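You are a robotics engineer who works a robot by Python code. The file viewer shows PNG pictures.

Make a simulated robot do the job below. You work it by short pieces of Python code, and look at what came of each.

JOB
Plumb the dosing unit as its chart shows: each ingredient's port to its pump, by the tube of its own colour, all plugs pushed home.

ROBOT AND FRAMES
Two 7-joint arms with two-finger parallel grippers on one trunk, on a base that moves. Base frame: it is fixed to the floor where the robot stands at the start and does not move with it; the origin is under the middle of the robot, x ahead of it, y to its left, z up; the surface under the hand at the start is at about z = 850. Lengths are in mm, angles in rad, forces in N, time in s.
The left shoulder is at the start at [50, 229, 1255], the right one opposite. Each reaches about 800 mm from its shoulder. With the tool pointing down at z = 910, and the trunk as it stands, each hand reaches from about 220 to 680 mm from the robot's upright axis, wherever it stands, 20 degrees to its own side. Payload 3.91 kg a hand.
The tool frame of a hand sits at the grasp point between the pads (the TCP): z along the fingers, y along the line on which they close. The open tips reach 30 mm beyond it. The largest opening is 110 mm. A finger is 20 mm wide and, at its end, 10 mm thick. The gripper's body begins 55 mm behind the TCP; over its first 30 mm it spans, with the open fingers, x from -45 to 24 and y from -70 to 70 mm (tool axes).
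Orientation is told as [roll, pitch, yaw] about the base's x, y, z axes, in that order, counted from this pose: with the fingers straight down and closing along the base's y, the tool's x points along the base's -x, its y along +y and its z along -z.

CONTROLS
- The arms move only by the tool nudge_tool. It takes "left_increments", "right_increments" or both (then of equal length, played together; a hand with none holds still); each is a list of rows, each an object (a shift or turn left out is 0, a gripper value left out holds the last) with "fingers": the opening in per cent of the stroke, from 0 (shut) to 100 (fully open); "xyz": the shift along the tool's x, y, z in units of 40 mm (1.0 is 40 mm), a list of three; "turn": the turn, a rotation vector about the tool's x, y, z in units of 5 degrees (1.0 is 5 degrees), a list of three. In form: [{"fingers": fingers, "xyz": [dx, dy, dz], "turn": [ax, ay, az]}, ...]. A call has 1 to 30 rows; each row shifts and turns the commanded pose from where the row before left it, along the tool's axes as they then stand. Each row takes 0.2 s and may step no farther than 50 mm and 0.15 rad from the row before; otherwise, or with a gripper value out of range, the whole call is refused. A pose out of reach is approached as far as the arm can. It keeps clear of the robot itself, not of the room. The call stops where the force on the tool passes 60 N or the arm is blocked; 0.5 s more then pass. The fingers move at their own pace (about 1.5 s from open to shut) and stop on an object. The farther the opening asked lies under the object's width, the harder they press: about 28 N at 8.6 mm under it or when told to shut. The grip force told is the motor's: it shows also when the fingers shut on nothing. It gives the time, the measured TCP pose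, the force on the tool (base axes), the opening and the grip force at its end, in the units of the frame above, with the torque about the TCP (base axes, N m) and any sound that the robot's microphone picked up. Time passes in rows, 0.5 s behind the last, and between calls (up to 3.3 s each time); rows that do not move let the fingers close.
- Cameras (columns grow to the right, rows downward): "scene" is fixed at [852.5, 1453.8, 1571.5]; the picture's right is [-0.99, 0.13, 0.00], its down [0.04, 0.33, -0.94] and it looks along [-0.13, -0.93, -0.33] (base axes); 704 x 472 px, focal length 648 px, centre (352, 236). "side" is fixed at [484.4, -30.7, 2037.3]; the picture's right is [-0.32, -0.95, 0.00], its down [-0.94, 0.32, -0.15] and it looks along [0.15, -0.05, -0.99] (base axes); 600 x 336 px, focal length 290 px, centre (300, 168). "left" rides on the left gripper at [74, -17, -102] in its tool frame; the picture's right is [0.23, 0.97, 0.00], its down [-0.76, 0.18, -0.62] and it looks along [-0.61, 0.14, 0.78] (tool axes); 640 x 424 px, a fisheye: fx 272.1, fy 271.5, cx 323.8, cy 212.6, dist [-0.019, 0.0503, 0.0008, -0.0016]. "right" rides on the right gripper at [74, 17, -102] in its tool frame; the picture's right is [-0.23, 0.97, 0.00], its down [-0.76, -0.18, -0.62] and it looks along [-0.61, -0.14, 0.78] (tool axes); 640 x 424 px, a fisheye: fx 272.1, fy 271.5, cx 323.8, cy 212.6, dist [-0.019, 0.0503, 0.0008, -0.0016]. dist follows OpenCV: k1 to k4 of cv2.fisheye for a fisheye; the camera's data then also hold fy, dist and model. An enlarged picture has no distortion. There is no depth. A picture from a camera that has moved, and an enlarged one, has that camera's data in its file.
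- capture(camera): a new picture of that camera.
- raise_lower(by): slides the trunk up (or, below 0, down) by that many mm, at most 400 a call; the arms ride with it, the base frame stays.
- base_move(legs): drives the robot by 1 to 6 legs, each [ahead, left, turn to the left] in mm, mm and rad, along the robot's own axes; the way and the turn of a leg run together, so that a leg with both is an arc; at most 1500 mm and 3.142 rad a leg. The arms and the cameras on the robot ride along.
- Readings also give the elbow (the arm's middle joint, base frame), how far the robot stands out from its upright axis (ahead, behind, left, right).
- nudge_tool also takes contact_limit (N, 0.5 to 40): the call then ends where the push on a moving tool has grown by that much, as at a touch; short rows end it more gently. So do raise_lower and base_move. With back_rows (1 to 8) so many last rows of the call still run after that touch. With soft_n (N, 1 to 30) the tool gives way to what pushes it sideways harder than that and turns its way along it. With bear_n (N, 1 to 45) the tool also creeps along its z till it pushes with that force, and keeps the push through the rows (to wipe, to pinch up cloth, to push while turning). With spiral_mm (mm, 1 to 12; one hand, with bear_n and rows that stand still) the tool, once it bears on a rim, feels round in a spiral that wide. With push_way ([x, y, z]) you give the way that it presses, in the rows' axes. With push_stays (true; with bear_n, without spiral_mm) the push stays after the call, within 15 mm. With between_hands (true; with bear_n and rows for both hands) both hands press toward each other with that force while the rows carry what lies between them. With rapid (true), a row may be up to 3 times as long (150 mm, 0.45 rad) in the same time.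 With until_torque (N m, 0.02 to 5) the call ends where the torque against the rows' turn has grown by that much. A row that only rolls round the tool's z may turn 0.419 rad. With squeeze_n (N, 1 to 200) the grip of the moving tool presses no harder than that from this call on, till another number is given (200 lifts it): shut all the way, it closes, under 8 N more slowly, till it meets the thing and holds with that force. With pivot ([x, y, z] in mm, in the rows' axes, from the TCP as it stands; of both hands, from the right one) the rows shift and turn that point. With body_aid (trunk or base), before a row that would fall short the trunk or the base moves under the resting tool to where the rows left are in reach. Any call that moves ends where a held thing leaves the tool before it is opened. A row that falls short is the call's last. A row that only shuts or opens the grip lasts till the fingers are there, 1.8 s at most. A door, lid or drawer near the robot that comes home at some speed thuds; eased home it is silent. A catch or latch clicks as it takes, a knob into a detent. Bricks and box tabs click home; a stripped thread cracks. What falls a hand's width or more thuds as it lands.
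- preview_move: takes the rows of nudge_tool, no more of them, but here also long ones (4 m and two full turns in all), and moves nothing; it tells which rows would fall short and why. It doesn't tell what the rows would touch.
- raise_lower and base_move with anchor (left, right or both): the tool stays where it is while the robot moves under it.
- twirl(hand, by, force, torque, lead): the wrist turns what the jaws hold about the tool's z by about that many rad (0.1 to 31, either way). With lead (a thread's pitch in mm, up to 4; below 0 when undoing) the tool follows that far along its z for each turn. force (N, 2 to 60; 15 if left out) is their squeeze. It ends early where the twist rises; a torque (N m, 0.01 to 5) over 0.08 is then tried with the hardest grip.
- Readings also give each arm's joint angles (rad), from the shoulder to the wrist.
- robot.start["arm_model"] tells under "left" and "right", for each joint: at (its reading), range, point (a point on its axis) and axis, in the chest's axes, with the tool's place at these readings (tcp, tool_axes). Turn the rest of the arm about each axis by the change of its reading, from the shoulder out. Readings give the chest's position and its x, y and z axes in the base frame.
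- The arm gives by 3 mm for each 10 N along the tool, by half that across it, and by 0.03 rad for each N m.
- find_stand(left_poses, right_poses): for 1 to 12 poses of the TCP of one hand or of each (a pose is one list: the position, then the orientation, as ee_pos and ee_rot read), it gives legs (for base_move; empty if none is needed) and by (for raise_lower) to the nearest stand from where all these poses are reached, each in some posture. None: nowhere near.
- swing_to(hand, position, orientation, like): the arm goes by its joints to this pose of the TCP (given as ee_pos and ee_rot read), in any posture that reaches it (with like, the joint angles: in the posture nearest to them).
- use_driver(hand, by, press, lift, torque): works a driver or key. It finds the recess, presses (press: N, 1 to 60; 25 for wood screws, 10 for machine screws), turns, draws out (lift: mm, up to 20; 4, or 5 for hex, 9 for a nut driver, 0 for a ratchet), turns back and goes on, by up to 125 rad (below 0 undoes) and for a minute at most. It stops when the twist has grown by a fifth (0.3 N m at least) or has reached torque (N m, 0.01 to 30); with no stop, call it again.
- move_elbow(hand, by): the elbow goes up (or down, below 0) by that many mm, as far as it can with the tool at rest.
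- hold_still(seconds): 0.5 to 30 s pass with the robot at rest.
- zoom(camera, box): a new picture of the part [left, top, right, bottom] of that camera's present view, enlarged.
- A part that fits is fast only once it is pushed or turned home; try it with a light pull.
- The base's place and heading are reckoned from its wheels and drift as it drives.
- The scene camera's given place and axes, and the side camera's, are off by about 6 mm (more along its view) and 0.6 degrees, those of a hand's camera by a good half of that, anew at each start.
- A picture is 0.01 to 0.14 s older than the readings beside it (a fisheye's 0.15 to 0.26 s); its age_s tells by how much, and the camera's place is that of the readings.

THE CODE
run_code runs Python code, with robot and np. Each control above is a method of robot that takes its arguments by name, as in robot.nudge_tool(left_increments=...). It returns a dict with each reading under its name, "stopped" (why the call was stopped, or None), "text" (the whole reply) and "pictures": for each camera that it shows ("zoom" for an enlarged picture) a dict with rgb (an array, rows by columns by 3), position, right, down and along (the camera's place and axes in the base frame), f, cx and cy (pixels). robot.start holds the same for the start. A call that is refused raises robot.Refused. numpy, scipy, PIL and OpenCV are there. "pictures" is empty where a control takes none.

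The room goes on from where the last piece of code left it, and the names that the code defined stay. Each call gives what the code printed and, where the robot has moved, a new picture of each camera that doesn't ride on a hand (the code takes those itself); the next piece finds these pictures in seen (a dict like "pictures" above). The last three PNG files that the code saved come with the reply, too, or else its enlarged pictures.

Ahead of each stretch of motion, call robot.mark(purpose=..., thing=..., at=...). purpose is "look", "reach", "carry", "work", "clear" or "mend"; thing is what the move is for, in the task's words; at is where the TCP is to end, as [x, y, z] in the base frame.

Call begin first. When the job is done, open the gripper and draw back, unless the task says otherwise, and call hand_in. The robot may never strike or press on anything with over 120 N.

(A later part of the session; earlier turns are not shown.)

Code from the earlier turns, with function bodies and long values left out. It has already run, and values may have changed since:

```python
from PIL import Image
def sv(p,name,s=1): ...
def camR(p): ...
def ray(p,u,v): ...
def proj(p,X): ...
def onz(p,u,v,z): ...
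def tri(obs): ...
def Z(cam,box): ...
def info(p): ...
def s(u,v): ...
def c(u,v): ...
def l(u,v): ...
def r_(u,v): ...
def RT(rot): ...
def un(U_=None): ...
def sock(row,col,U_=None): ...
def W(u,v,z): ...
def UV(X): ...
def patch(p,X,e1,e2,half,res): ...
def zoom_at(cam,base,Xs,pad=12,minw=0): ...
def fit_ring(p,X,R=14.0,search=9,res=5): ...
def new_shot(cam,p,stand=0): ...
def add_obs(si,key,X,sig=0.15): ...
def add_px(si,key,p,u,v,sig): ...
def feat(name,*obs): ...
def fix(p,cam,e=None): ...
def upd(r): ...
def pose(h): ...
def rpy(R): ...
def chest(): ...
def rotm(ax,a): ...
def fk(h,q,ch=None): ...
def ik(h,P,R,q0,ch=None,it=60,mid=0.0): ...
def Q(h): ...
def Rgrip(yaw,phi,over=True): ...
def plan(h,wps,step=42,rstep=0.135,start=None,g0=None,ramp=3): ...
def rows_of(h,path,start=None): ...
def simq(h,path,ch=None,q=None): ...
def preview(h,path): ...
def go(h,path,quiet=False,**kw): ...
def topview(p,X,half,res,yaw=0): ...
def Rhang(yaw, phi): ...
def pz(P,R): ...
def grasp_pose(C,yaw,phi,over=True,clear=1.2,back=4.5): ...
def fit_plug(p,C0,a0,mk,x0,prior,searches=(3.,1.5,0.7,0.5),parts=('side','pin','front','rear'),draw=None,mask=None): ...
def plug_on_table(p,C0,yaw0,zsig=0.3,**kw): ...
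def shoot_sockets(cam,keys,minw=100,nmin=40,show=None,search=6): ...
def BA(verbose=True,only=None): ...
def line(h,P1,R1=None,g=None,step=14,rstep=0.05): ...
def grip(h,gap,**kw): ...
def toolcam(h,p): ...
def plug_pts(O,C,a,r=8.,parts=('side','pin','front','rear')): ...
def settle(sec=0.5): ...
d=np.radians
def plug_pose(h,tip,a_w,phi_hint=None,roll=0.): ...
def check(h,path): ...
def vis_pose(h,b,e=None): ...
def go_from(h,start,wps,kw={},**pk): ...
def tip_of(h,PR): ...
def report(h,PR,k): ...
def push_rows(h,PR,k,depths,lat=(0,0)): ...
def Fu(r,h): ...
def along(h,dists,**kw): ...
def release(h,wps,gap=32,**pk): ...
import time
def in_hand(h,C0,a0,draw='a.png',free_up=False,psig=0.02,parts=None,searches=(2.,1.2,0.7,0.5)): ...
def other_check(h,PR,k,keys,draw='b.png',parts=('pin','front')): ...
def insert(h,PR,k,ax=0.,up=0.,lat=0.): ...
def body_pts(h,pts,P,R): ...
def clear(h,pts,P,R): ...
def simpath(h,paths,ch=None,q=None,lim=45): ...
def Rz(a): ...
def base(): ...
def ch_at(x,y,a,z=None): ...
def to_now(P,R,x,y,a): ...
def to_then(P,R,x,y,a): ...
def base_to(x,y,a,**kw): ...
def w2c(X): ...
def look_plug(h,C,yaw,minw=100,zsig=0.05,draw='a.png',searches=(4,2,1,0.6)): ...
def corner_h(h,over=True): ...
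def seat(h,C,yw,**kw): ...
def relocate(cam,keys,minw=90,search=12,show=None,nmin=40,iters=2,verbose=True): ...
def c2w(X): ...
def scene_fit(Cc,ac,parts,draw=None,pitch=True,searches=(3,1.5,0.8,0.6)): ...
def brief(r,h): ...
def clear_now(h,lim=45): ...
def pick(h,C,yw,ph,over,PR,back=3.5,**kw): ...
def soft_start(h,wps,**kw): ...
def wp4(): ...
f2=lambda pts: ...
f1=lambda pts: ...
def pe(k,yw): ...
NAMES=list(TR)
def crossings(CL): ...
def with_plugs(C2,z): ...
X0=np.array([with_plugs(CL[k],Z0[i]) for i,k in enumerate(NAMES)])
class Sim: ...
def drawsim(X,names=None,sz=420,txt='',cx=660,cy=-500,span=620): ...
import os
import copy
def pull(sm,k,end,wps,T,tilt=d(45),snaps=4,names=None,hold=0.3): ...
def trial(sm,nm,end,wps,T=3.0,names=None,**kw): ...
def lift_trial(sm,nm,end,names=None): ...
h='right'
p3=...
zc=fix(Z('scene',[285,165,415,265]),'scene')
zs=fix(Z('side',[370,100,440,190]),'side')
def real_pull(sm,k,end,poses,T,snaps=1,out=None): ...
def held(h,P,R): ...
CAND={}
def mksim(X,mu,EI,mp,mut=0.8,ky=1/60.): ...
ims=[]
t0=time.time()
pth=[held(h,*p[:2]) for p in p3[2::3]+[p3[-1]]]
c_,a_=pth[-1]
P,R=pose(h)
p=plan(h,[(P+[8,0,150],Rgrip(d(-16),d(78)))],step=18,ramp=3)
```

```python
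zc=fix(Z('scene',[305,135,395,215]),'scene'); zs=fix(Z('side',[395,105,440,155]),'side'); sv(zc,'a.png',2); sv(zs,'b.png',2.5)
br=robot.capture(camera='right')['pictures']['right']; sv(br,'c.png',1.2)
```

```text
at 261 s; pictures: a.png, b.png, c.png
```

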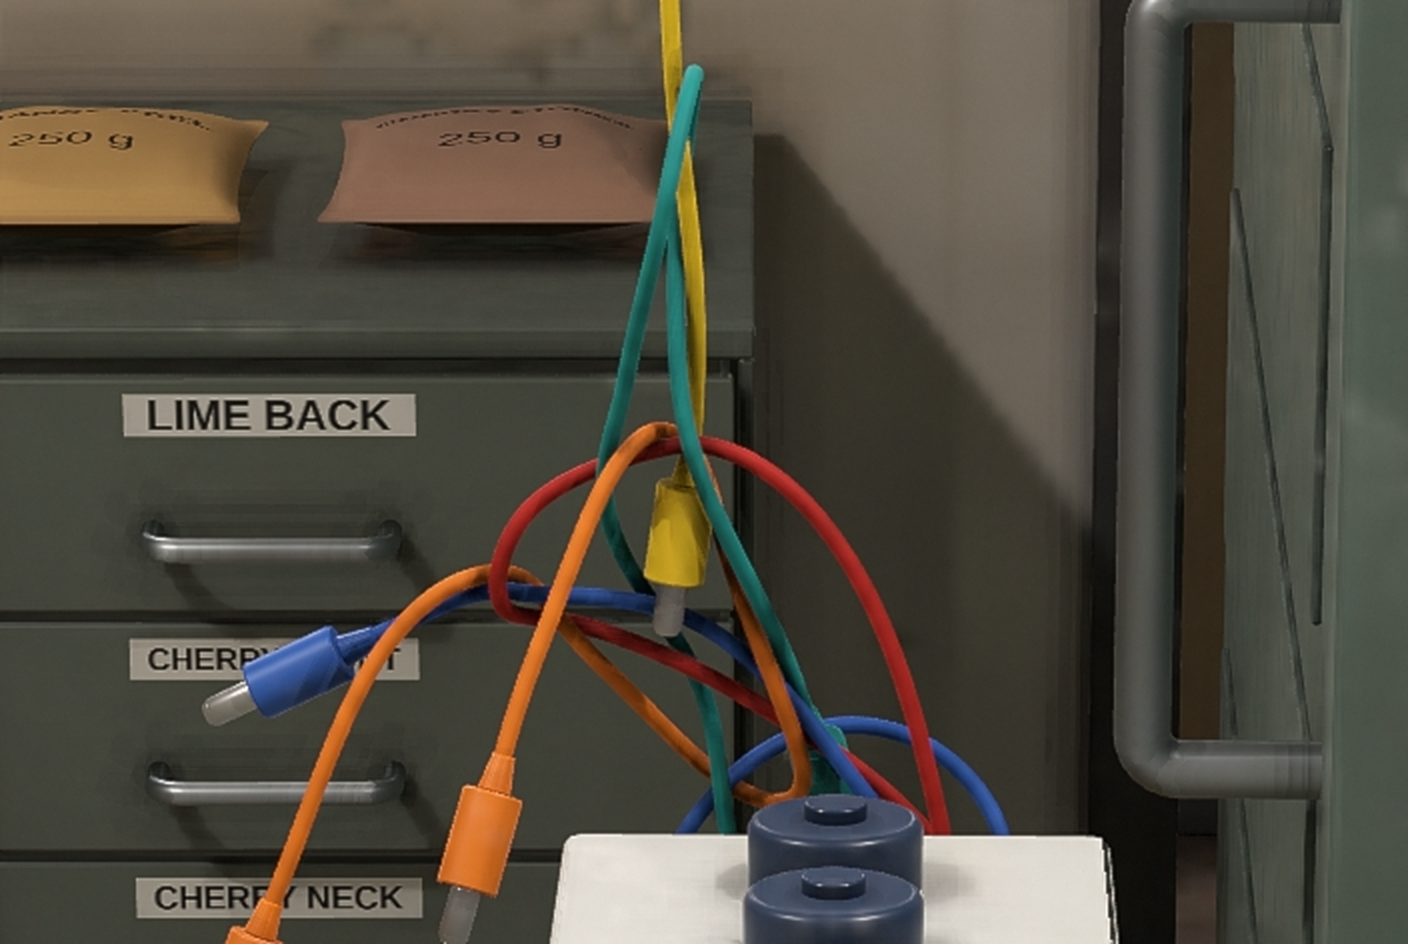

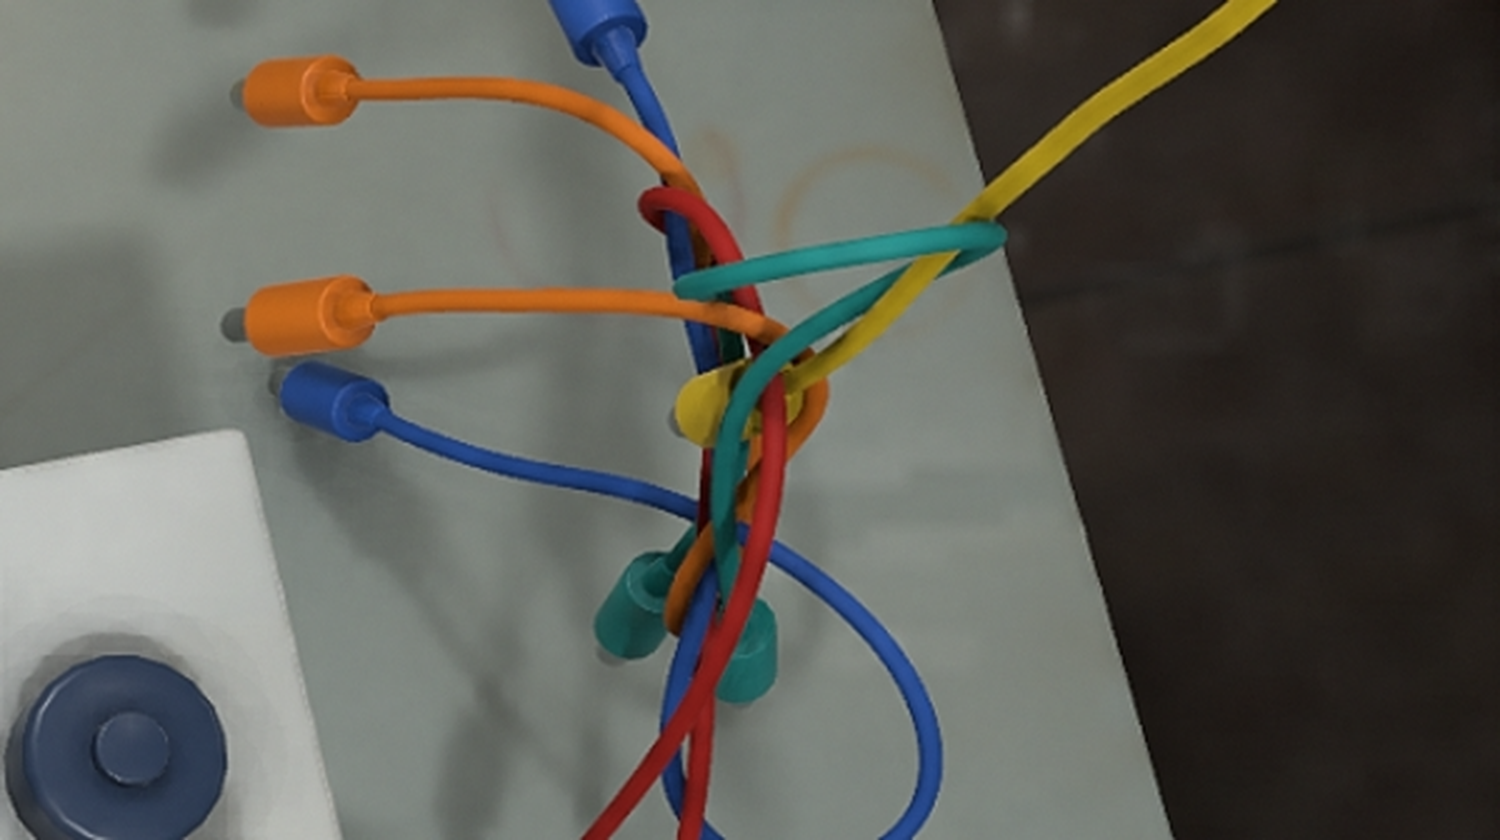

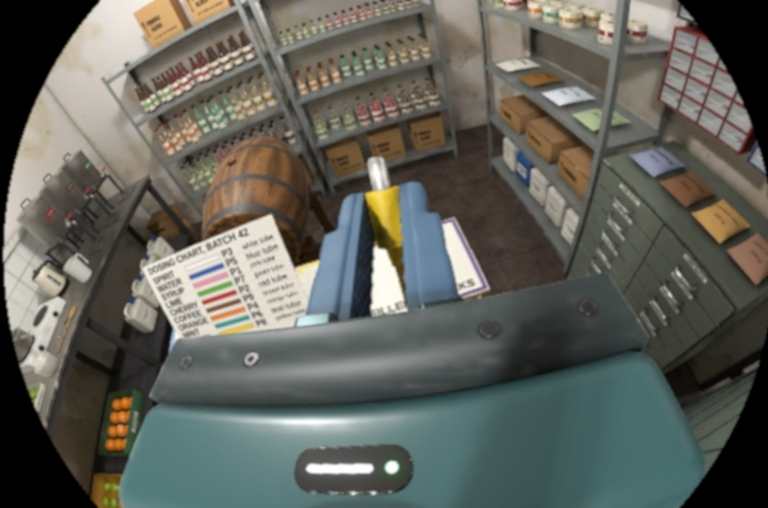

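```python
import types
src='''
class Sim2(Sim):
    def step(s):
        dt=s.dt; X=s.X; kap,T=s.curv(X); tm=T[:,1:]+T[:,:-1]; tm/=np.sqrt((tm*tm).sum(2))[...,None]+1e-9
        s.k0-=tm*(s.k0*tm).sum(2)[...,None]; e=kap-s.k0; en=np.sqrt((e*e).sum(2))[...,None]; ex=e*np.maximum(1-s.ky/(en+1e-12),0); ex[:,[0,-1]]=0; s.k0+=ex
        Mo=(e-ex+0.3*kap)*s.kb[None,:,None]/1.3; G=np.zeros_like(T); G[:,1:]+=Mo; G[:,:-1]-=Mo; G-=T*(G*T).sum(2)[...,None]; G/=s.L[...,None]
        Fo=np.zeros_like(X); Fo[:,1:]-=G; Fo[:,:-1]+=G
        V=s.V+dt*Fo*s.w[...,None]; V[...,2]-=9810*dt; V*=1-1.0*dt; V[:,1:-1]+=0.04*(V[:,2:]+V[:,:-2]-2*V[:,1:-1])*(s.w[:,1:-1,None]/3)
        Y=X+dt*V; w=s.w.copy()
        for (k,i),p in s.pin.items(): Y[k,i]=p; w[k,i]=0
        for it in range(3):
            for o in(0,1):
                a=Y[:,o:-1:2]; b=Y[:,o+1::2]; wa=w[:,o:-1:2]; wb=w[:,o+1::2]; E=b-a; l=np.sqrt((E*E).sum(2)); c_=((l-s.L[:,o::2])/l/(wa+wb+1e-9))[...,None]*E
                a+=c_*wa[...,None]; b-=c_*wb[...,None]
        Yf=Y.reshape(-1,3); Xf=X.reshape(-1,3); wf=w.ravel(); Df=Yf-Xf
        if s.n%20==0:
            mid=(Yf[s.i0]+Yf[s.i0+1])/2; dd=mid[s.I]-mid[s.J]; ok=(dd*dd).sum(1)<(19+s.R[s.I]+s.R[s.J])**2; ci,cj=s.I[ok],s.J[ok]
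            bi=s.R[ci]>7; bj=s.R[cj]>7; sp=bi^bj; s.ci,s.cj=ci[~sp],cj[~sp]; pb=np.where(bi,ci,cj)[sp]; s.po=np.where(bi,cj,ci)[sp]
            first=(s.i0[pb]%s.M)==1; s.pr=np.where(first,s.i0[pb]+1,s.i0[pb]); s.pf=np.where(first,s.i0[pb],s.i0[pb]+1)
        IDX=[];CO=[];NN=[];PE=[]
        if len(s.ci):
            ia=s.i0[s.ci]; ib=s.i0[s.cj]; p=Yf[ia]; q=Yf[ib]; u=Yf[ia+1]-p; v=Yf[ib+1]-q; r=p-q
            a=(u*u).sum(1); b=(u*v).sum(1); c_=(u*r).sum(1); e=(v*v).sum(1); f=(v*r).sum(1)
            l0,l1,m0,m1=s.a0[s.ci],s.a1[s.ci],s.a0[s.cj],s.a1[s.cj]; cl=lambda x,lo,hi:np.minimum(np.maximum(x,lo),hi)
            ss=cl((b*f-c_*e)/(a*e-b*b+1e-6),l0,l1); tt=cl((b*ss+f)/e,m0,m1); ss=cl((b*tt-c_)/a,l0,l1)
            dv=r+ss[:,None]*u-tt[:,None]*v; dn=np.sqrt((dv*dv).sum(1)); pen=s.R[s.ci]+s.R[s.cj]-dn; k=pen>0
            if k.any():
                ia,ib,ss,tt=ia[k],ib[k],ss[k],tt[k]; PE.append(pen[k]); NN.append(dv[k]/(dn[k,None]+1e-9)); IDX.append(np.array([ia,ia+1,ib,ib+1])); CO.append(np.array([1-ss,ss,tt-1,-tt]))
        if len(s.po):
            ia=s.i0[s.po]; pts=Yf[ia][:,None]+SMP[None,:,None]*(Yf[ia+1]-Yf[ia])[:,None]-Yf[s.pr][:,None]; ax=Yf[s.pf]-Yf[s.pr]; ax/=np.sqrt((ax*ax).sum(1))[:,None]
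            sa=(pts*ax[:,None]).sum(2); rv=pts-sa[...,None]*ax[:,None]; rr=np.sqrt((rv*rv).sum(2))+1e-9; qa=np.abs(sa-13)-13; qr=rr-8
            sd=np.hypot(np.maximum(qa,0),np.maximum(qr,0))+np.minimum(np.maximum(qa,qr),0); j=sd.argmin(1); ar=np.arange(len(j)); pen=s.R[s.po]-sd[ar,j]; k=pen>0
            if k.any():
                j=j[k]; ar=ar[k]; qa=qa[ar,j]; qr=qr[ar,j]; ins=(qa<=0)&(qr<=0); ga=np.where(ins,qa>qr,np.maximum(qa,0)); gr=np.where(ins,qa<=qr,np.maximum(qr,0))
                nn=(ga*np.sign(sa[ar,j]-13))[:,None]*ax[ar]+(gr/rr[ar,j])[:,None]*rv[ar,j]; nn/=np.sqrt((nn*nn).sum(1))[:,None]+1e-9
                tt=np.minimum(np.maximum(sa[ar,j],0),26)/20; ss=SMP[j]; PE.append(np.minimum(pen[k],1.)); NN.append(nn); IDX.append(np.array([ia[k],ia[k]+1,s.pr[k],s.pf[k]])); CO.append(np.array([1-ss,ss,tt-1,-tt]))
        if PE:
            pen=np.concatenate(PE); nn=np.concatenate(NN); idx=np.concatenate(IDX,1); co=np.concatenate(CO,1); ww=wf[idx]; den=(co*co*ww).sum(0)+1e-9
            rel=(Df[idx]*co[...,None]).sum(0); rt=rel-nn*(rel*nn).sum(1)[:,None]; rn=np.sqrt((rt*rt).sum(1))+1e-12
            imp=0.6*(nn*pen[:,None]-rt*np.minimum(1,s.mu*pen/rn)[:,None])/den[:,None]
            np.add.at(Yf,idx.ravel(),((co*ww)[...,None]*imp[None]).reshape(-1,3))
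        pen=np.maximum(s.rn[None]-Y[...,2],0)*(w>0); Y[...,2]+=pen; dxy=Y[...,:2]-X[...,:2]; dn=np.sqrt((dxy*dxy).sum(2))+1e-12; Y[...,:2]-=dxy*np.minimum(1,s.mut*pen/dn)[...,None]
        if s.n%2==0:
            u=(Y[...,:2]-UO)@UN; v=(Y[...,:2]-UO)@UT; pr=np.array([v+551+s.rn,137+s.rn-u,u+s.rn,160+s.rn-Y[...,2]]); ins=(pr>0).all(0)
            if ins.any():
                k=pr[:,ins].argmin(0); Y[ins]+=WN[k]*pr[:,ins].min(0)[:,None]
        s.V=(Y-X)/dt; s.X=Y; s.t+=dt; s.n+=1
SMP=np.linspace(0,1,13)
'''
exec(src)
def mksim(X,mu,EI,mp,mut=0.8,ky=1/60.):
    s_=Sim2(X,mu=mu,mut=mut,EI=EI,mp=mp,ky=ky,dt=4e-4); s_.kb[[0,-1]]=3.5e9; return s_
H1=held(h,np.array([613.5,-502.5,1430.4]),Rgrip(d(-16),d(68))); H2=held(h,*pose(h)); ims=[]; t0=time.time(); HUNG={}
for par in [(1.0,4e8,7),(0.8,5e8,7),(1.1,5e8,9),(0.9,3.2e8,5)]:
    s_=mksim(X0,*par); s_.run(0.2); out=[]; s_=real_pull(s_,0,0,pth+[H1,H2],4.4,snaps=4,out=out); s_.run(0.4); HUNG[par]=s_
    print(par,{k:int(v) for k,v in zip(NAMES,s_.X[...,2].max(1))}); ims.append(np.hstack([drawsim(x,sz=280,txt=str(par)) for x in out[1:]+[s_.X]]))
Image.fromarray(np.vstack([np.hstack(ims[:2]),np.hstack(ims[2:])])).save('c.png'); print(time.time()-t0)
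```

```text
(1.0, 400000000.0, 7) {'Y': 741, 'T': 493, 'R': 405, 'O': 399, 'B': 350}
(0.8, 500000000.0, 7) {'Y': 741, 'T': 310, 'R': 241, 'O': 280, 'B': 176}
(1.1, 500000000.0, 9) {'Y': 741, 'T': 333, 'R': 239, 'O': 248, 'B': 182}
(0.9, 320000000.0, 5) {'Y': 741, 'T': 318, 'R': 239, 'O': 252, 'B': 196}
62.13023376464844
at 261 s; pictures: none, as the robot has not moved
```

```python
G3=[(0.8,5e8,7),(1.1,5e8,9),(0.9,3.2e8,5)]
c_,a_=H2
def drive(sm,k,end,fn,T,out=None,snaps=3):
    s=copy.deepcopy(sm); ids=[0,1,2] if end==0 else [s.M-1,s.M-2,s.M-3]; P0=s.X[k,ids].copy(); N=int(T/s.dt)
    for i in range(N):
        dv=fn((i+1)*s.dt); s.pin={(k,j):p+dv for j,p in zip(ids,P0)}; s.step()
        if out is not None and (i+1)%(N//snaps)==0: out.append(s.X.copy())
    return s
def others(s,k=0): return int(np.delete(s.X,k,0)[...,2].max())
ims=[]; t0=time.time(); LOW={}
for par in G3:
    s_=HUNG[par]; row=[drawsim(s_.X,sz=280,txt=str(par))]
    s1=drive(s_,0,0,lambda t:np.array([0,0,-25*(1-np.cos(2*np.pi*2.5*t))]),1.6); row.append(drawsim(s1.X,sz=280,txt='vshake')); 
    s2=drive(s_,0,0,lambda t:np.array([30*(1-np.cos(2*np.pi*2.5*t)),0,0]),1.6); row.append(drawsim(s2.X,sz=280,txt='xshake'))
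    s3=drive(s_,0,0,lambda t:np.array([0,0,-220*min(1,t/0.9)]),1.1); row.append(drawsim(s3.X,sz=280,txt='down')); LOW[par]=s3
    print(par,others(s1),others(s2),others(s3)); ims.append(np.hstack(row))
Image.fromarray(np.vstack(ims)).save('c.png'); print(time.time()-t0)
```

```text
(0.8, 500000000.0, 7) 286 289 108
(1.1, 500000000.0, 9) 298 304 127
(0.9, 320000000.0, 5) 249 316 105
39.73902082443237
at 261 s; pictures: c.png
```

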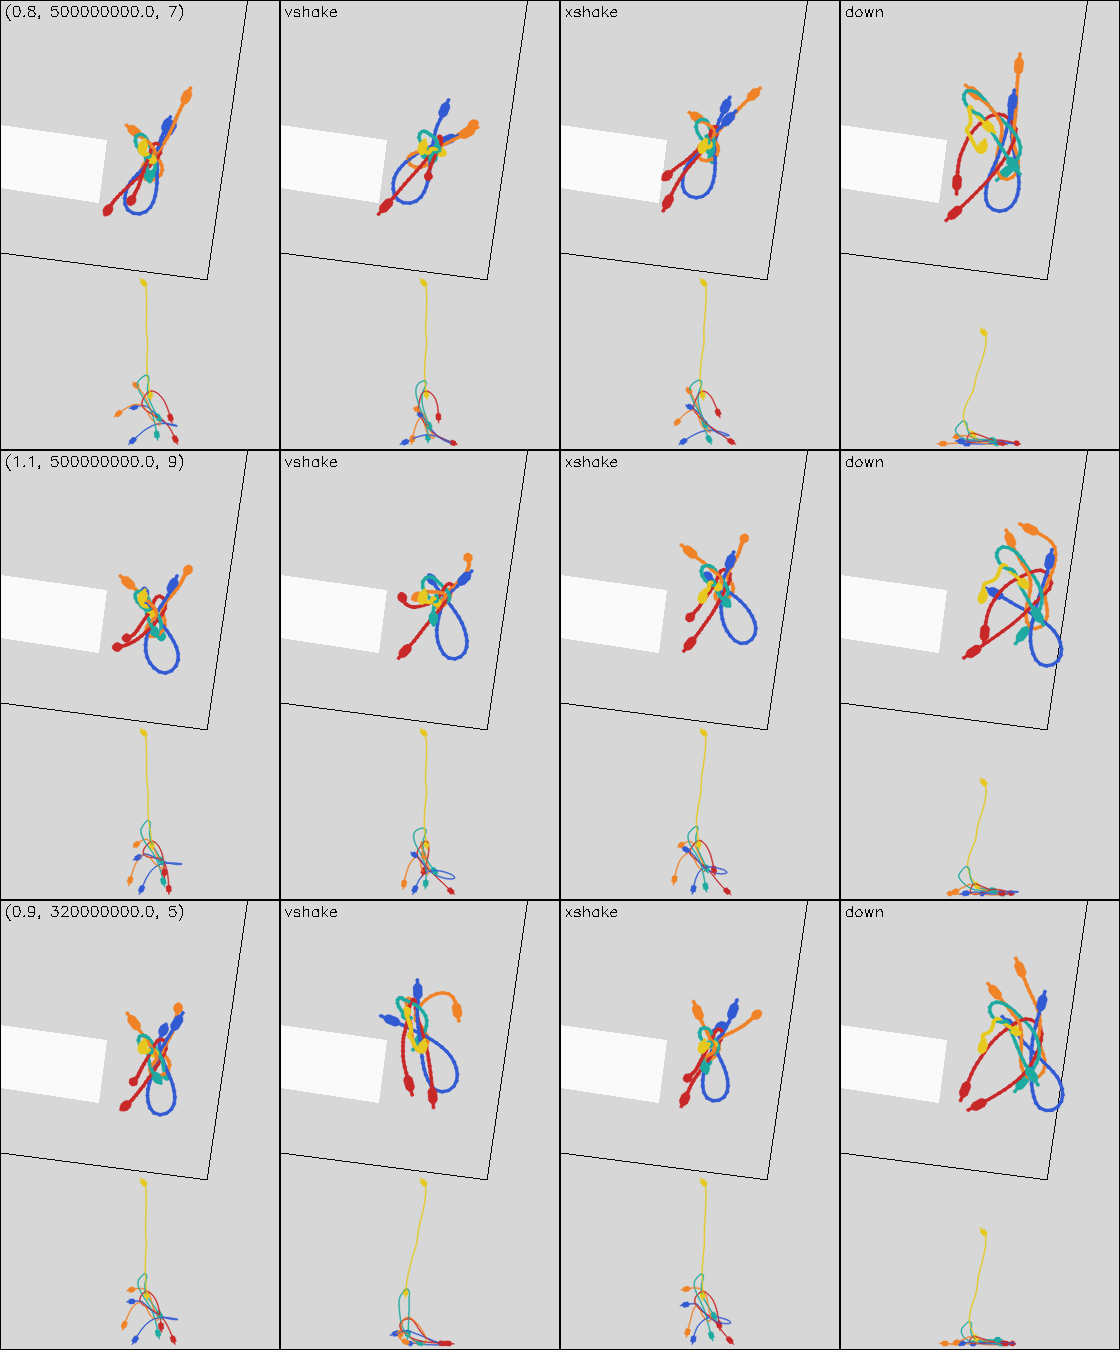

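```python
def ramp(t,T): x=min(1,t/T); return x*x*(3-2*x)
def free(s,k=0,end=0):
    p=s.X[k,-2 if end==0 else 1]; o=np.delete(s.X,k,0); return bool(p[2]-20>o[...,2].max())
def batch(jobs):
    import multiprocessing as mp_
    global _J; _J=jobs
    def work(i,q):
        for j in range(i,len(jobs),2): q.put((j,jobs[j]()))
    ctx=mp_.get_context('fork'); q=ctx.Queue(); ps=[ctx.Process(target=work,args=(i,q)) for i in range(2)]
    [p.start() for p in ps]; res=dict(q.get() for _ in jobs); [p.join() for p in ps]; return [res[j] for j in range(len(jobs))]
def job(par,dv,T,via=None):
    def f():
        if via is None: s_=drive(LOW[par],0,0,lambda t:np.array(dv)*ramp(t,T),T+0.4)
        else: s_=drive(LOW[par],0,0,lambda t:np.array(via)*ramp(t,0.8)+np.array(dv)*ramp(max(0,t-0.7),T),T+1.1)
        return s_.X
    return f
tests=[('fast',[0,0,330],0.6,None),('back',[-60,0,330],1.4,[-180,0,-30]),('fwd',[60,0,330],1.4,[180,0,-30]),('left',[0,60,330],1.4,[0,180,-30]),('right',[0,-60,330],1.4,[0,-180,-30])]
t0=time.time(); res=[job(par,*tt[1:])() for tt in tests[:2] for par in G3]; print(time.time()-t0)
RS=res
print([int(x[1:,:,2].max()) for x in res])
Image.fromarray(np.hstack([drawsim(x,sz=280,txt=tests[i//3][0]) for i,x in enumerate(res)])).save('c.png')
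```

```text
37.12400412559509
[347, 378, 379, 318, 352, 350]
at 261 s; pictures: c.png
```

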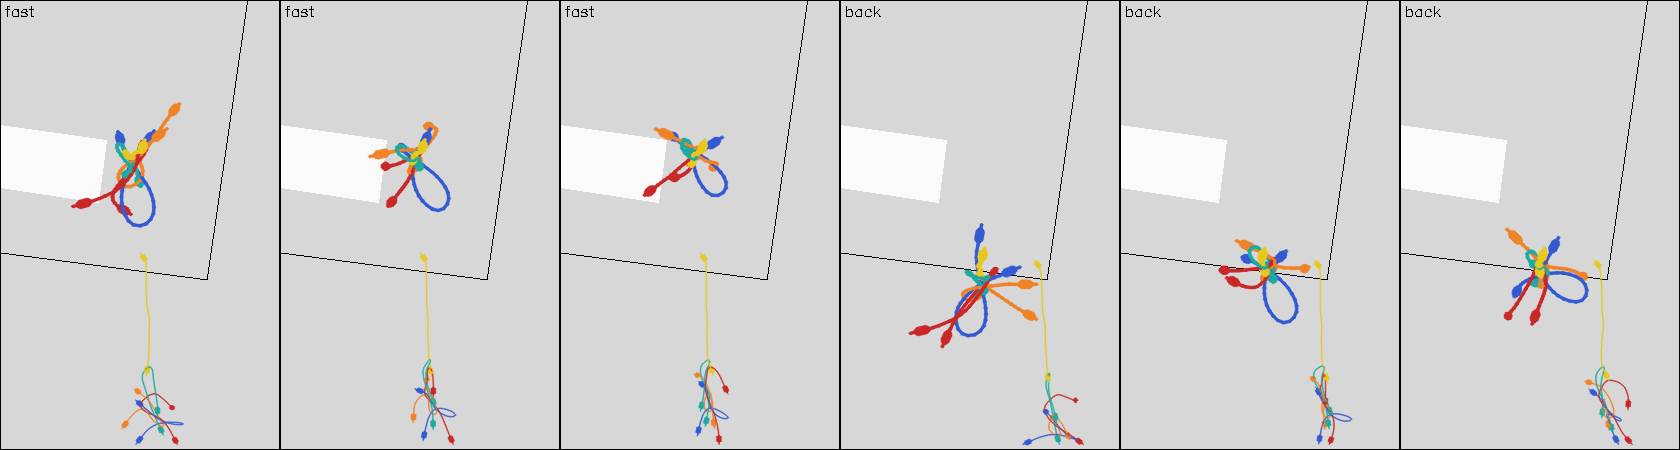

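```python
t0=time.time(); res=[job(par,*tt[1:])() for tt in tests[2:] for par in G3]; print(time.time()-t0)
print([int(x[1:,:,2].max()) for x in res])
Image.fromarray(np.hstack([drawsim(x,sz=220,txt=tests[2+i//3][0],span=800) for i,x in enumerate(res)])).save('c.png')
```

```text
120.4491856098175
[196, 359, 354, 355, 366, 347, 356, 360, 326]
at 261 s; pictures: c.png
```

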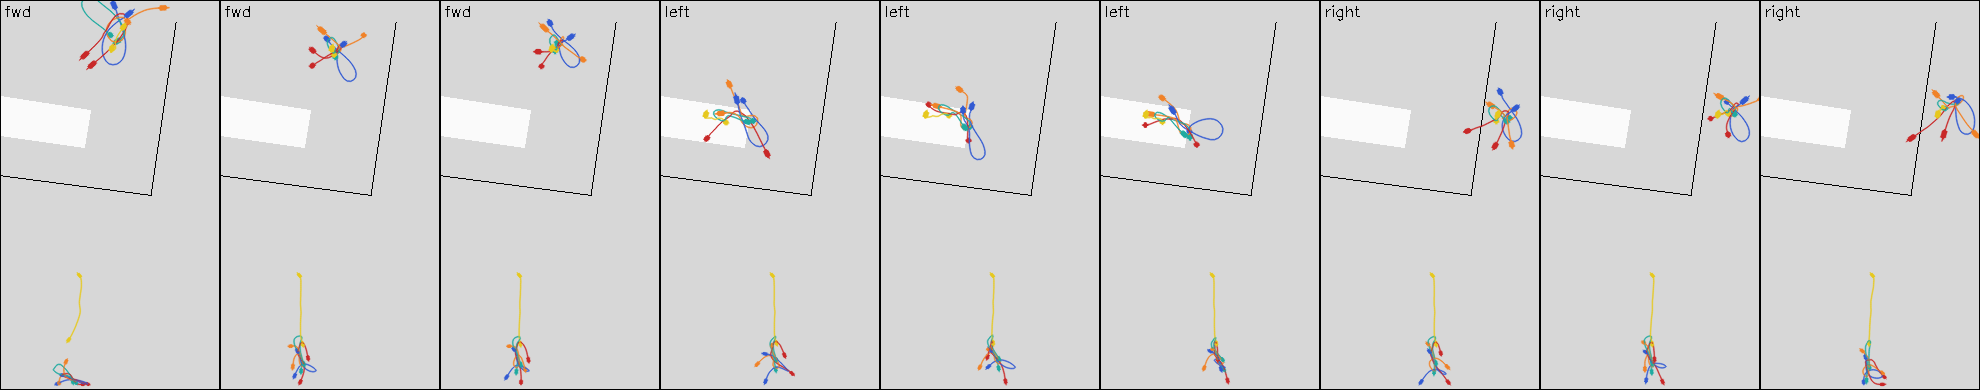

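```python
import inspect
p=robot.capture(camera='scene')['pictures']['scene']
sv(p,'a_scene.png',1.5)
p=robot.capture(camera='side')['pictures']['side']
sv(p,'a_side.png',1.5)
print(pose('right'),pose('left'),base())
```

```text
(array([ 621. , -501.1, 1579.5]), array([[ 0.2 , -0.28,  0.94],
       [-0.06, -0.96, -0.28],
       [ 0.98, -0.01, -0.21]])) (array([ 365.5,  403.7, 1131.5]), array([[ 0.82, -0.25,  0.51],
       [-0.21, -0.97, -0.13],
       [ 0.53,  0.  , -0.85]])) (array([132.5, -50.1,   0. ]), 0.353)
at 261 s; pictures: a_scene.png, a_side.png
```

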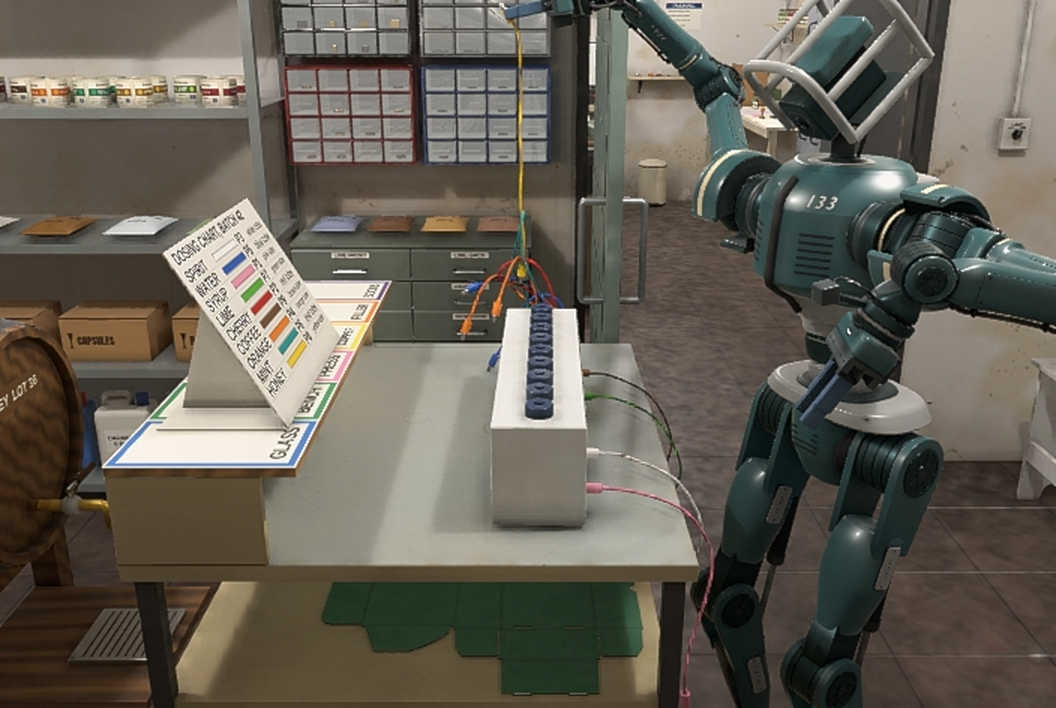

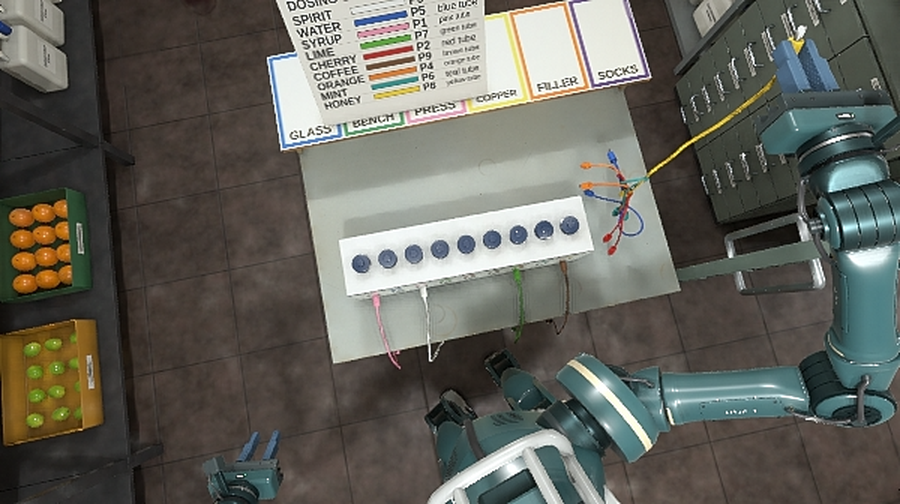

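```python
z1=Z('scene',[290,125,400,255]); sv(z1,'z1.png',1.3)
z2=Z('side',[375,90,445,180]); sv(z2,'z2.png',1.3)
p=robot.capture(camera='right')['pictures']['right']; sv(p,'z3.png',1.5)
print(z1['rgb'].shape,z2['rgb'].shape)
import types
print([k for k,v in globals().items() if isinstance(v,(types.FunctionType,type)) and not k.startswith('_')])
```

```text
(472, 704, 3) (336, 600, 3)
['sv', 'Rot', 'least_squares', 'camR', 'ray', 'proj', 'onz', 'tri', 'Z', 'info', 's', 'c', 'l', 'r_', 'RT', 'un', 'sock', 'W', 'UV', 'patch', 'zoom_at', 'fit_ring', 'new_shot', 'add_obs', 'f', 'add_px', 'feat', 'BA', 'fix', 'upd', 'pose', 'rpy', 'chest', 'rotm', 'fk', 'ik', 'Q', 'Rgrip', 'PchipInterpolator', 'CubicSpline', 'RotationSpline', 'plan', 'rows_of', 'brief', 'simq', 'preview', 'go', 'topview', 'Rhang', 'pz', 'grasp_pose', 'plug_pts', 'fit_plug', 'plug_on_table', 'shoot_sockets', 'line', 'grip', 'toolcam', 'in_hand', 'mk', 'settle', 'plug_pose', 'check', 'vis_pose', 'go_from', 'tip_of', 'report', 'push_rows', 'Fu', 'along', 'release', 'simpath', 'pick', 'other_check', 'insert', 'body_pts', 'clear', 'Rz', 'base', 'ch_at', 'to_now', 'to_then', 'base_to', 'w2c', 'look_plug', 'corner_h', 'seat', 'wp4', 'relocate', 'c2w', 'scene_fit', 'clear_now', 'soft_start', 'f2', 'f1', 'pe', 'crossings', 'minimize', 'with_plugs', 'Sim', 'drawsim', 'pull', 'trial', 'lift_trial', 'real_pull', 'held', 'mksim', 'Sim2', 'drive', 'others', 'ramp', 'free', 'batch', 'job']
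at 261 s; pictures: z1.png, z2.png, z3.png
```

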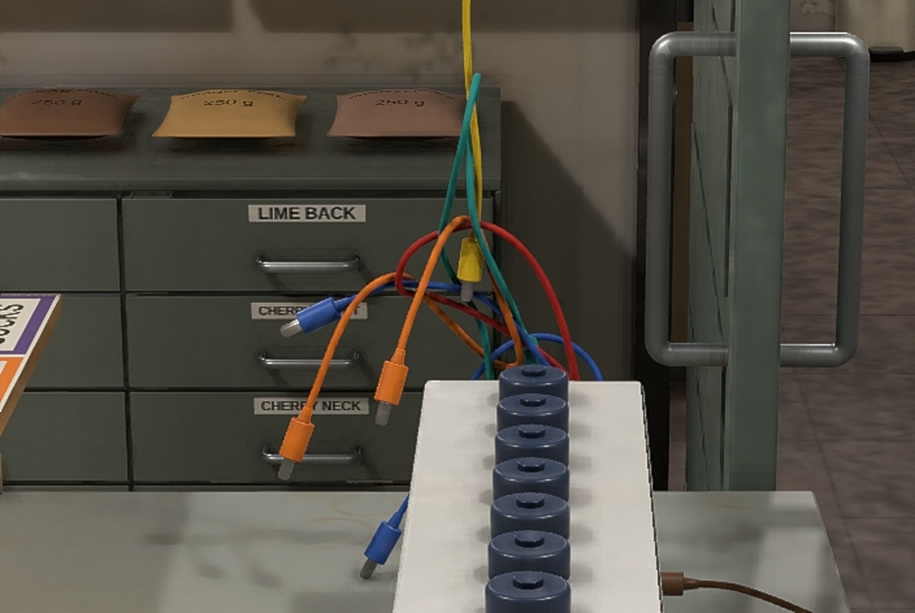

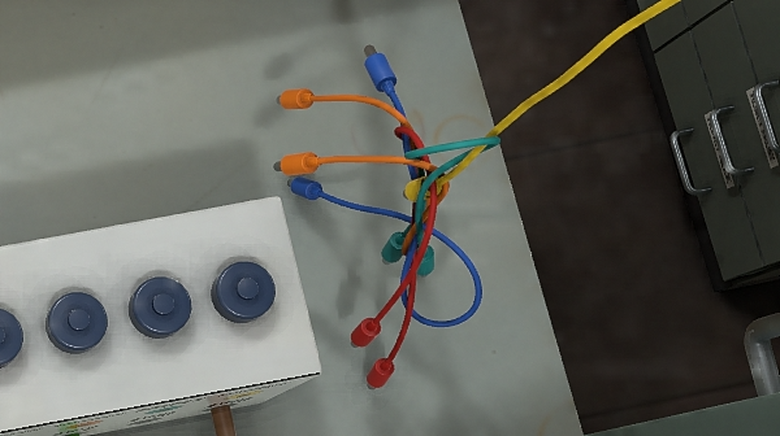

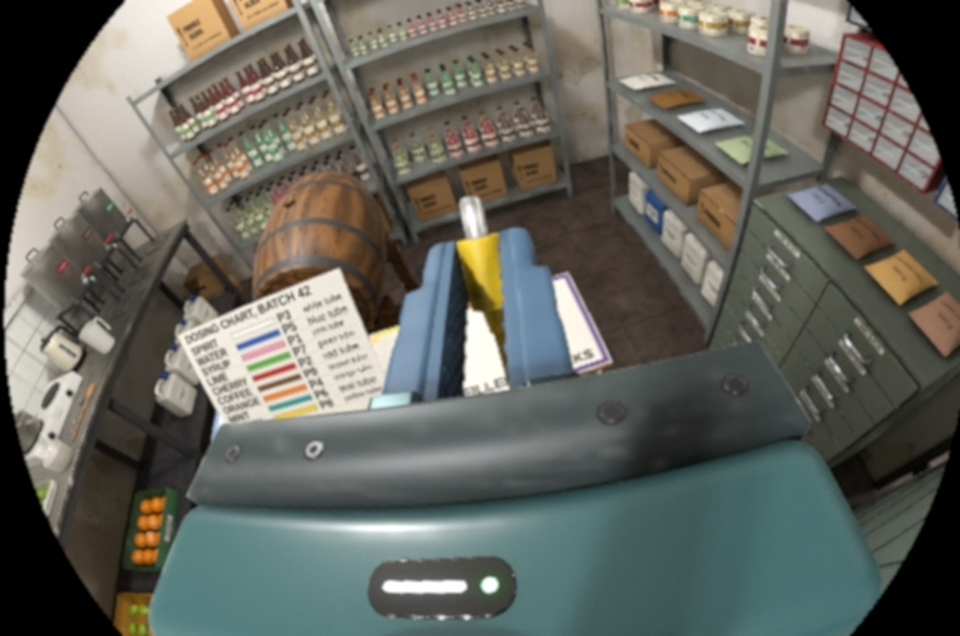

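```python
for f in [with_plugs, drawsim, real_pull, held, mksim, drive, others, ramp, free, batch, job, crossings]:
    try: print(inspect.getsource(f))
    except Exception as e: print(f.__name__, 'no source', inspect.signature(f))
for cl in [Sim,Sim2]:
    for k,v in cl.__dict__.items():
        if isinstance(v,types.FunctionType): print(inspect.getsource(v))
import os, shutil
print(os.cpu_count(), shutil.which('gcc'), shutil.which('cc'), shutil.which('g++'))
try:
    import numba; print('numba')
except Exception as e: print(e)
```

```text
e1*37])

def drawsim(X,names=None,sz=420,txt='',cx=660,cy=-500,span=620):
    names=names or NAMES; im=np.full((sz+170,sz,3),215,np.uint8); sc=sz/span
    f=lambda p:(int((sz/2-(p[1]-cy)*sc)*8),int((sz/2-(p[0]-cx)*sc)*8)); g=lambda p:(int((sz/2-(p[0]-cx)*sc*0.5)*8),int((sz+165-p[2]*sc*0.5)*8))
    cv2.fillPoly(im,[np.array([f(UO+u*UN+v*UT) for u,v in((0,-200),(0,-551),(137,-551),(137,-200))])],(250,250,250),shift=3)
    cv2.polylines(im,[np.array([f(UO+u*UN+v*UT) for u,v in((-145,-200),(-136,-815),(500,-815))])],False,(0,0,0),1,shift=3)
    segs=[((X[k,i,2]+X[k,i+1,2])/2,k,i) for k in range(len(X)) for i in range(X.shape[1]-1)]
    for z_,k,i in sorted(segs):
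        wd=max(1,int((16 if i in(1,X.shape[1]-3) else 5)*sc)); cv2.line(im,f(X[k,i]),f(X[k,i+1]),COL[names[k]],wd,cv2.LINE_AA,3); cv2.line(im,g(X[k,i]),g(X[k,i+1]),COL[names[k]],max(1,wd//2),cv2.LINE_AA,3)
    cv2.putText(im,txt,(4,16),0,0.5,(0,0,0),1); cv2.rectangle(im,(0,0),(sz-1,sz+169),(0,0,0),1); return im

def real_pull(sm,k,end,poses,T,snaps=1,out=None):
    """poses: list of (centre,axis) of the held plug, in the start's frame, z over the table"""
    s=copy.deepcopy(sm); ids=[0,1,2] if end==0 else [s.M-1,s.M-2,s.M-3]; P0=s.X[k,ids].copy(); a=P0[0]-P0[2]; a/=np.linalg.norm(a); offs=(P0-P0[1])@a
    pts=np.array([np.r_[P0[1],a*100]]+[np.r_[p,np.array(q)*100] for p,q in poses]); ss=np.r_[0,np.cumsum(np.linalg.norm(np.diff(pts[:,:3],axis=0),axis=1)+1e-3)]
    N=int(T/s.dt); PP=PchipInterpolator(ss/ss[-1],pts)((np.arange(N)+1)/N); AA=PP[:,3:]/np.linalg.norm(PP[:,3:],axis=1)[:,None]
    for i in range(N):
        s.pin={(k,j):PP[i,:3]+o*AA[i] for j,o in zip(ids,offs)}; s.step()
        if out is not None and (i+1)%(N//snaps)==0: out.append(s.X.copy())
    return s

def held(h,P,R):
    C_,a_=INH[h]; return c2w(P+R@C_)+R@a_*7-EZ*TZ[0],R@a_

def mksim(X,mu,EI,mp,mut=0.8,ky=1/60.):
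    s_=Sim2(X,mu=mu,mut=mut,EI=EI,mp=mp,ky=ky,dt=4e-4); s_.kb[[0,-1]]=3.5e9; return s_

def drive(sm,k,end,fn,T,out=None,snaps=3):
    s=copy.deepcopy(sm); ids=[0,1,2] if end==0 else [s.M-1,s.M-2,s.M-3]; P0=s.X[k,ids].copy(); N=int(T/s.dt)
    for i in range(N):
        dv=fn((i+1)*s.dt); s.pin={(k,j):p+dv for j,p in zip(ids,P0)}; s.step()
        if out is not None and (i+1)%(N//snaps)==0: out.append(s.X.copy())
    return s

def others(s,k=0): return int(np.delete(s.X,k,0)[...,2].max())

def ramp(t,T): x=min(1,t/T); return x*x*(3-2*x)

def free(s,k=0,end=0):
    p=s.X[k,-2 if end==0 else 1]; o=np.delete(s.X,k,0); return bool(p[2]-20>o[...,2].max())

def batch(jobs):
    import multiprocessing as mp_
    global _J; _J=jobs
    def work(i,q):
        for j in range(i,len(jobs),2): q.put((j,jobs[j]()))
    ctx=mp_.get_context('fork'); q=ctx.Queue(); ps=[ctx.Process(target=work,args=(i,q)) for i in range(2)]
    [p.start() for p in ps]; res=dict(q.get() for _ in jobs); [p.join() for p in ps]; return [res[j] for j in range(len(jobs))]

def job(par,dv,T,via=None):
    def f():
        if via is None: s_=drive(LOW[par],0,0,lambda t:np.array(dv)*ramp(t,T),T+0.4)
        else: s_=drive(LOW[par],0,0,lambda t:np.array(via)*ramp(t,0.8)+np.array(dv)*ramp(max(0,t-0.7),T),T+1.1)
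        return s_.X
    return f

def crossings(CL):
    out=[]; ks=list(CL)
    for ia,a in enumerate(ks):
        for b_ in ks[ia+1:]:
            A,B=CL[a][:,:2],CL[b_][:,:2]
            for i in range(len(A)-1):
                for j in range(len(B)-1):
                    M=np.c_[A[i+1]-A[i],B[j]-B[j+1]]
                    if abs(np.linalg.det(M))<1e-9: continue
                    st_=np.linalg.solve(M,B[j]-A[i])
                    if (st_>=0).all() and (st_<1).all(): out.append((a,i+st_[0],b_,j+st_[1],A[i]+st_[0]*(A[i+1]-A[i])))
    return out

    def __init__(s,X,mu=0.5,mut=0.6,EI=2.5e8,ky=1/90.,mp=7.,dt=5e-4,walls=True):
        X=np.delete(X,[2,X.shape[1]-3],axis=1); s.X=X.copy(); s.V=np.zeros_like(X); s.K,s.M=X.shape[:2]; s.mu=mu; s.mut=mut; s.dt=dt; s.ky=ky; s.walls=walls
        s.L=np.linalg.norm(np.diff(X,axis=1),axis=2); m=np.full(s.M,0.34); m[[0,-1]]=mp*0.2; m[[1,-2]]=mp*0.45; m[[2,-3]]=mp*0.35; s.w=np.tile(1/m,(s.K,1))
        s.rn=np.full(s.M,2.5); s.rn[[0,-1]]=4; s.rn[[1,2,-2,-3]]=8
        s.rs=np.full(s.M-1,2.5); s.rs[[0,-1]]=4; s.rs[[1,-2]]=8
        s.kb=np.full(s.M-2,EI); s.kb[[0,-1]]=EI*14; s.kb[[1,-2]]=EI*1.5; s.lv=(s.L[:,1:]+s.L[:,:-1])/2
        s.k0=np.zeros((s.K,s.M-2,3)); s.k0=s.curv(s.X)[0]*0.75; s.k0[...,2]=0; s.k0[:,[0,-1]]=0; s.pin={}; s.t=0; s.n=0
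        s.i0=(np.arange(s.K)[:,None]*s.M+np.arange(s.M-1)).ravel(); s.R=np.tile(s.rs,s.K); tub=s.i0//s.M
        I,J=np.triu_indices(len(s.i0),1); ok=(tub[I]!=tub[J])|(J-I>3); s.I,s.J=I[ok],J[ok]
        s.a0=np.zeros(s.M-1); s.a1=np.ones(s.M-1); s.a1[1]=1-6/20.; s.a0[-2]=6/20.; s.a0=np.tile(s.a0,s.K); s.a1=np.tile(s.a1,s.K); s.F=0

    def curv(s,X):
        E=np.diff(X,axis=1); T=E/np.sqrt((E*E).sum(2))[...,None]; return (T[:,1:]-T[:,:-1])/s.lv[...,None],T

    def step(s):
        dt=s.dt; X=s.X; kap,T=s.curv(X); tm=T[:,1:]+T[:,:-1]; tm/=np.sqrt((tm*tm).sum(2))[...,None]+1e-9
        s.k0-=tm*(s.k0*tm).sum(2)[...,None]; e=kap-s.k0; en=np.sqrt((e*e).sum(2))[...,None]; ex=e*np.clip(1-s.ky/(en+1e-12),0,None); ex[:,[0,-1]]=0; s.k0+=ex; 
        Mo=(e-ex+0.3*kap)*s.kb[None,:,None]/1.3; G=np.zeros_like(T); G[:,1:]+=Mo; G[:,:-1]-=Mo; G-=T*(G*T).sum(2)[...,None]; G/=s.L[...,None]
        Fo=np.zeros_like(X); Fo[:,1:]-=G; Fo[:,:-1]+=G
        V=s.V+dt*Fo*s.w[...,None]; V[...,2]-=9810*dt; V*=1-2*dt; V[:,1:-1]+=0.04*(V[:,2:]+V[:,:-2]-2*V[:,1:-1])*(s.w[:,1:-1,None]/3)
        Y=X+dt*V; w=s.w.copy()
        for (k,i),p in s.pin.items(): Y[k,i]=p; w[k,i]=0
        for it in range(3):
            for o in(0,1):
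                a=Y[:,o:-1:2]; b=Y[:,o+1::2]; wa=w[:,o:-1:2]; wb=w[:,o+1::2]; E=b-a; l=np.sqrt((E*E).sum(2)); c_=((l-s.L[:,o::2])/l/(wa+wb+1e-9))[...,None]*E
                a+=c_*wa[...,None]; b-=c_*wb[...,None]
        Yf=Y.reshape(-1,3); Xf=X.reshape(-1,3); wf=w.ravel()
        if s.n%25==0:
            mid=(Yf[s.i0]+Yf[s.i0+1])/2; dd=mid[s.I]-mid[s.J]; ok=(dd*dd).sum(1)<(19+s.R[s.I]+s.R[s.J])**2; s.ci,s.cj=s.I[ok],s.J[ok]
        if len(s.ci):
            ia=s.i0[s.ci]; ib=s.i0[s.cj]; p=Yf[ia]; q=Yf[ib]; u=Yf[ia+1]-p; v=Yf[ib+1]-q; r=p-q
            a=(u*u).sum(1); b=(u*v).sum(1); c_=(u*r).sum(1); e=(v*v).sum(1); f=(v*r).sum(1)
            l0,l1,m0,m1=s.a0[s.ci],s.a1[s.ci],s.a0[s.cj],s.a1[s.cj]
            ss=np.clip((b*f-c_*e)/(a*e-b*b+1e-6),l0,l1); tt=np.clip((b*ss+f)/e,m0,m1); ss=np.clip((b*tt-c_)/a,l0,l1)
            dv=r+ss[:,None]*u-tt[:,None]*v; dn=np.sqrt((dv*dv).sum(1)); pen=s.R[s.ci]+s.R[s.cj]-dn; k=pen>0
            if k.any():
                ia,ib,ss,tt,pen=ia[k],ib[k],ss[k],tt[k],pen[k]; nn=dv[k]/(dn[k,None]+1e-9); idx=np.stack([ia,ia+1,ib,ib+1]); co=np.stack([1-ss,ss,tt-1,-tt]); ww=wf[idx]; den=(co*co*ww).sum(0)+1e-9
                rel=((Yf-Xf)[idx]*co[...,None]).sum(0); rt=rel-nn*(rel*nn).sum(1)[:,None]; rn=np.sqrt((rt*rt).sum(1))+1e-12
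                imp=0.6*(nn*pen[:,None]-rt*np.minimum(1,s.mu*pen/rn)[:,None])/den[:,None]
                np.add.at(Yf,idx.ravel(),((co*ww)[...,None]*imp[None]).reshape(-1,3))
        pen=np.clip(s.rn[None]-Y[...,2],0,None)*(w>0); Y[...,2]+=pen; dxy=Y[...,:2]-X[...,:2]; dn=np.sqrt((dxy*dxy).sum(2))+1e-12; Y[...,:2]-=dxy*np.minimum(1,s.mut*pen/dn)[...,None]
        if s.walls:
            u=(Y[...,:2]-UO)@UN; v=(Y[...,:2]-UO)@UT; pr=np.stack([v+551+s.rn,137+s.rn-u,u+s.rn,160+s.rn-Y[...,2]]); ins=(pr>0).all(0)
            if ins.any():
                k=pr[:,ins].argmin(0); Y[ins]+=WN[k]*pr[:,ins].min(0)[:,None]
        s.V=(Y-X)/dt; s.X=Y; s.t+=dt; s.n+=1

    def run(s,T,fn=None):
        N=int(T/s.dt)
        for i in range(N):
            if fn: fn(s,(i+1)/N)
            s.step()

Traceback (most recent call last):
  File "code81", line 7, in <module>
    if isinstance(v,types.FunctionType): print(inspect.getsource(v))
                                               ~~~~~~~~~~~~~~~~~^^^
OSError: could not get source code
at 261 s; pictures: none, as the robot has not moved
```

```python
import time
print(list(HUNG.keys()), HUNG[G3[0]].X.shape, HUNG[G3[0]].X[0,1], others(HUNG[G3[0]]), HUNG[G3[0]].X[...,2].min())
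def shake_job(sm,k,end,A,fq,T,low,lift=120):
    def f():
        out=[]
        def fn(t):
            z=-low*ramp(t,0.3)
            if t<T: z-=A*(1-np.cos(2*np.pi*fq*t))
            return np.array([0,0,z])
        s_=drive(sm,k,end,fn,T+0.4,out=out,snaps=6)
        return out
    return f
t0=time.time()
res=batch([shake_job(HUNG[p],0,0,45,2.5,2.4,0) for p in G3[:2]])
print(time.time()-t0)
for o in res: print([int(np.delete(X,0,0)[...,2].max()) for X in o],[int(X[0,-2,2]) for X in o])
im=np.vstack([np.hstack([drawsim(X,sz=260) for X in o]) for o in res]); Image.fromarray(im).save('sim.png')
```

```text
[(1.0, 400000000.0, 7), (0.8, 500000000.0, 7), (1.1, 500000000.0, 9), (0.9, 320000000.0, 5)] (5, 39, 3) [ 651.32 -506.85  727.89] 310 4.0
8.873622179031372
[290, 249, 88, 71, 75, 74] [208, 161, 146, 189, 220, 222]
[306, 248, 143, 83, 82, 82] [217, 158, 136, 169, 218, 225]
at 261 s; pictures: sim.png
```

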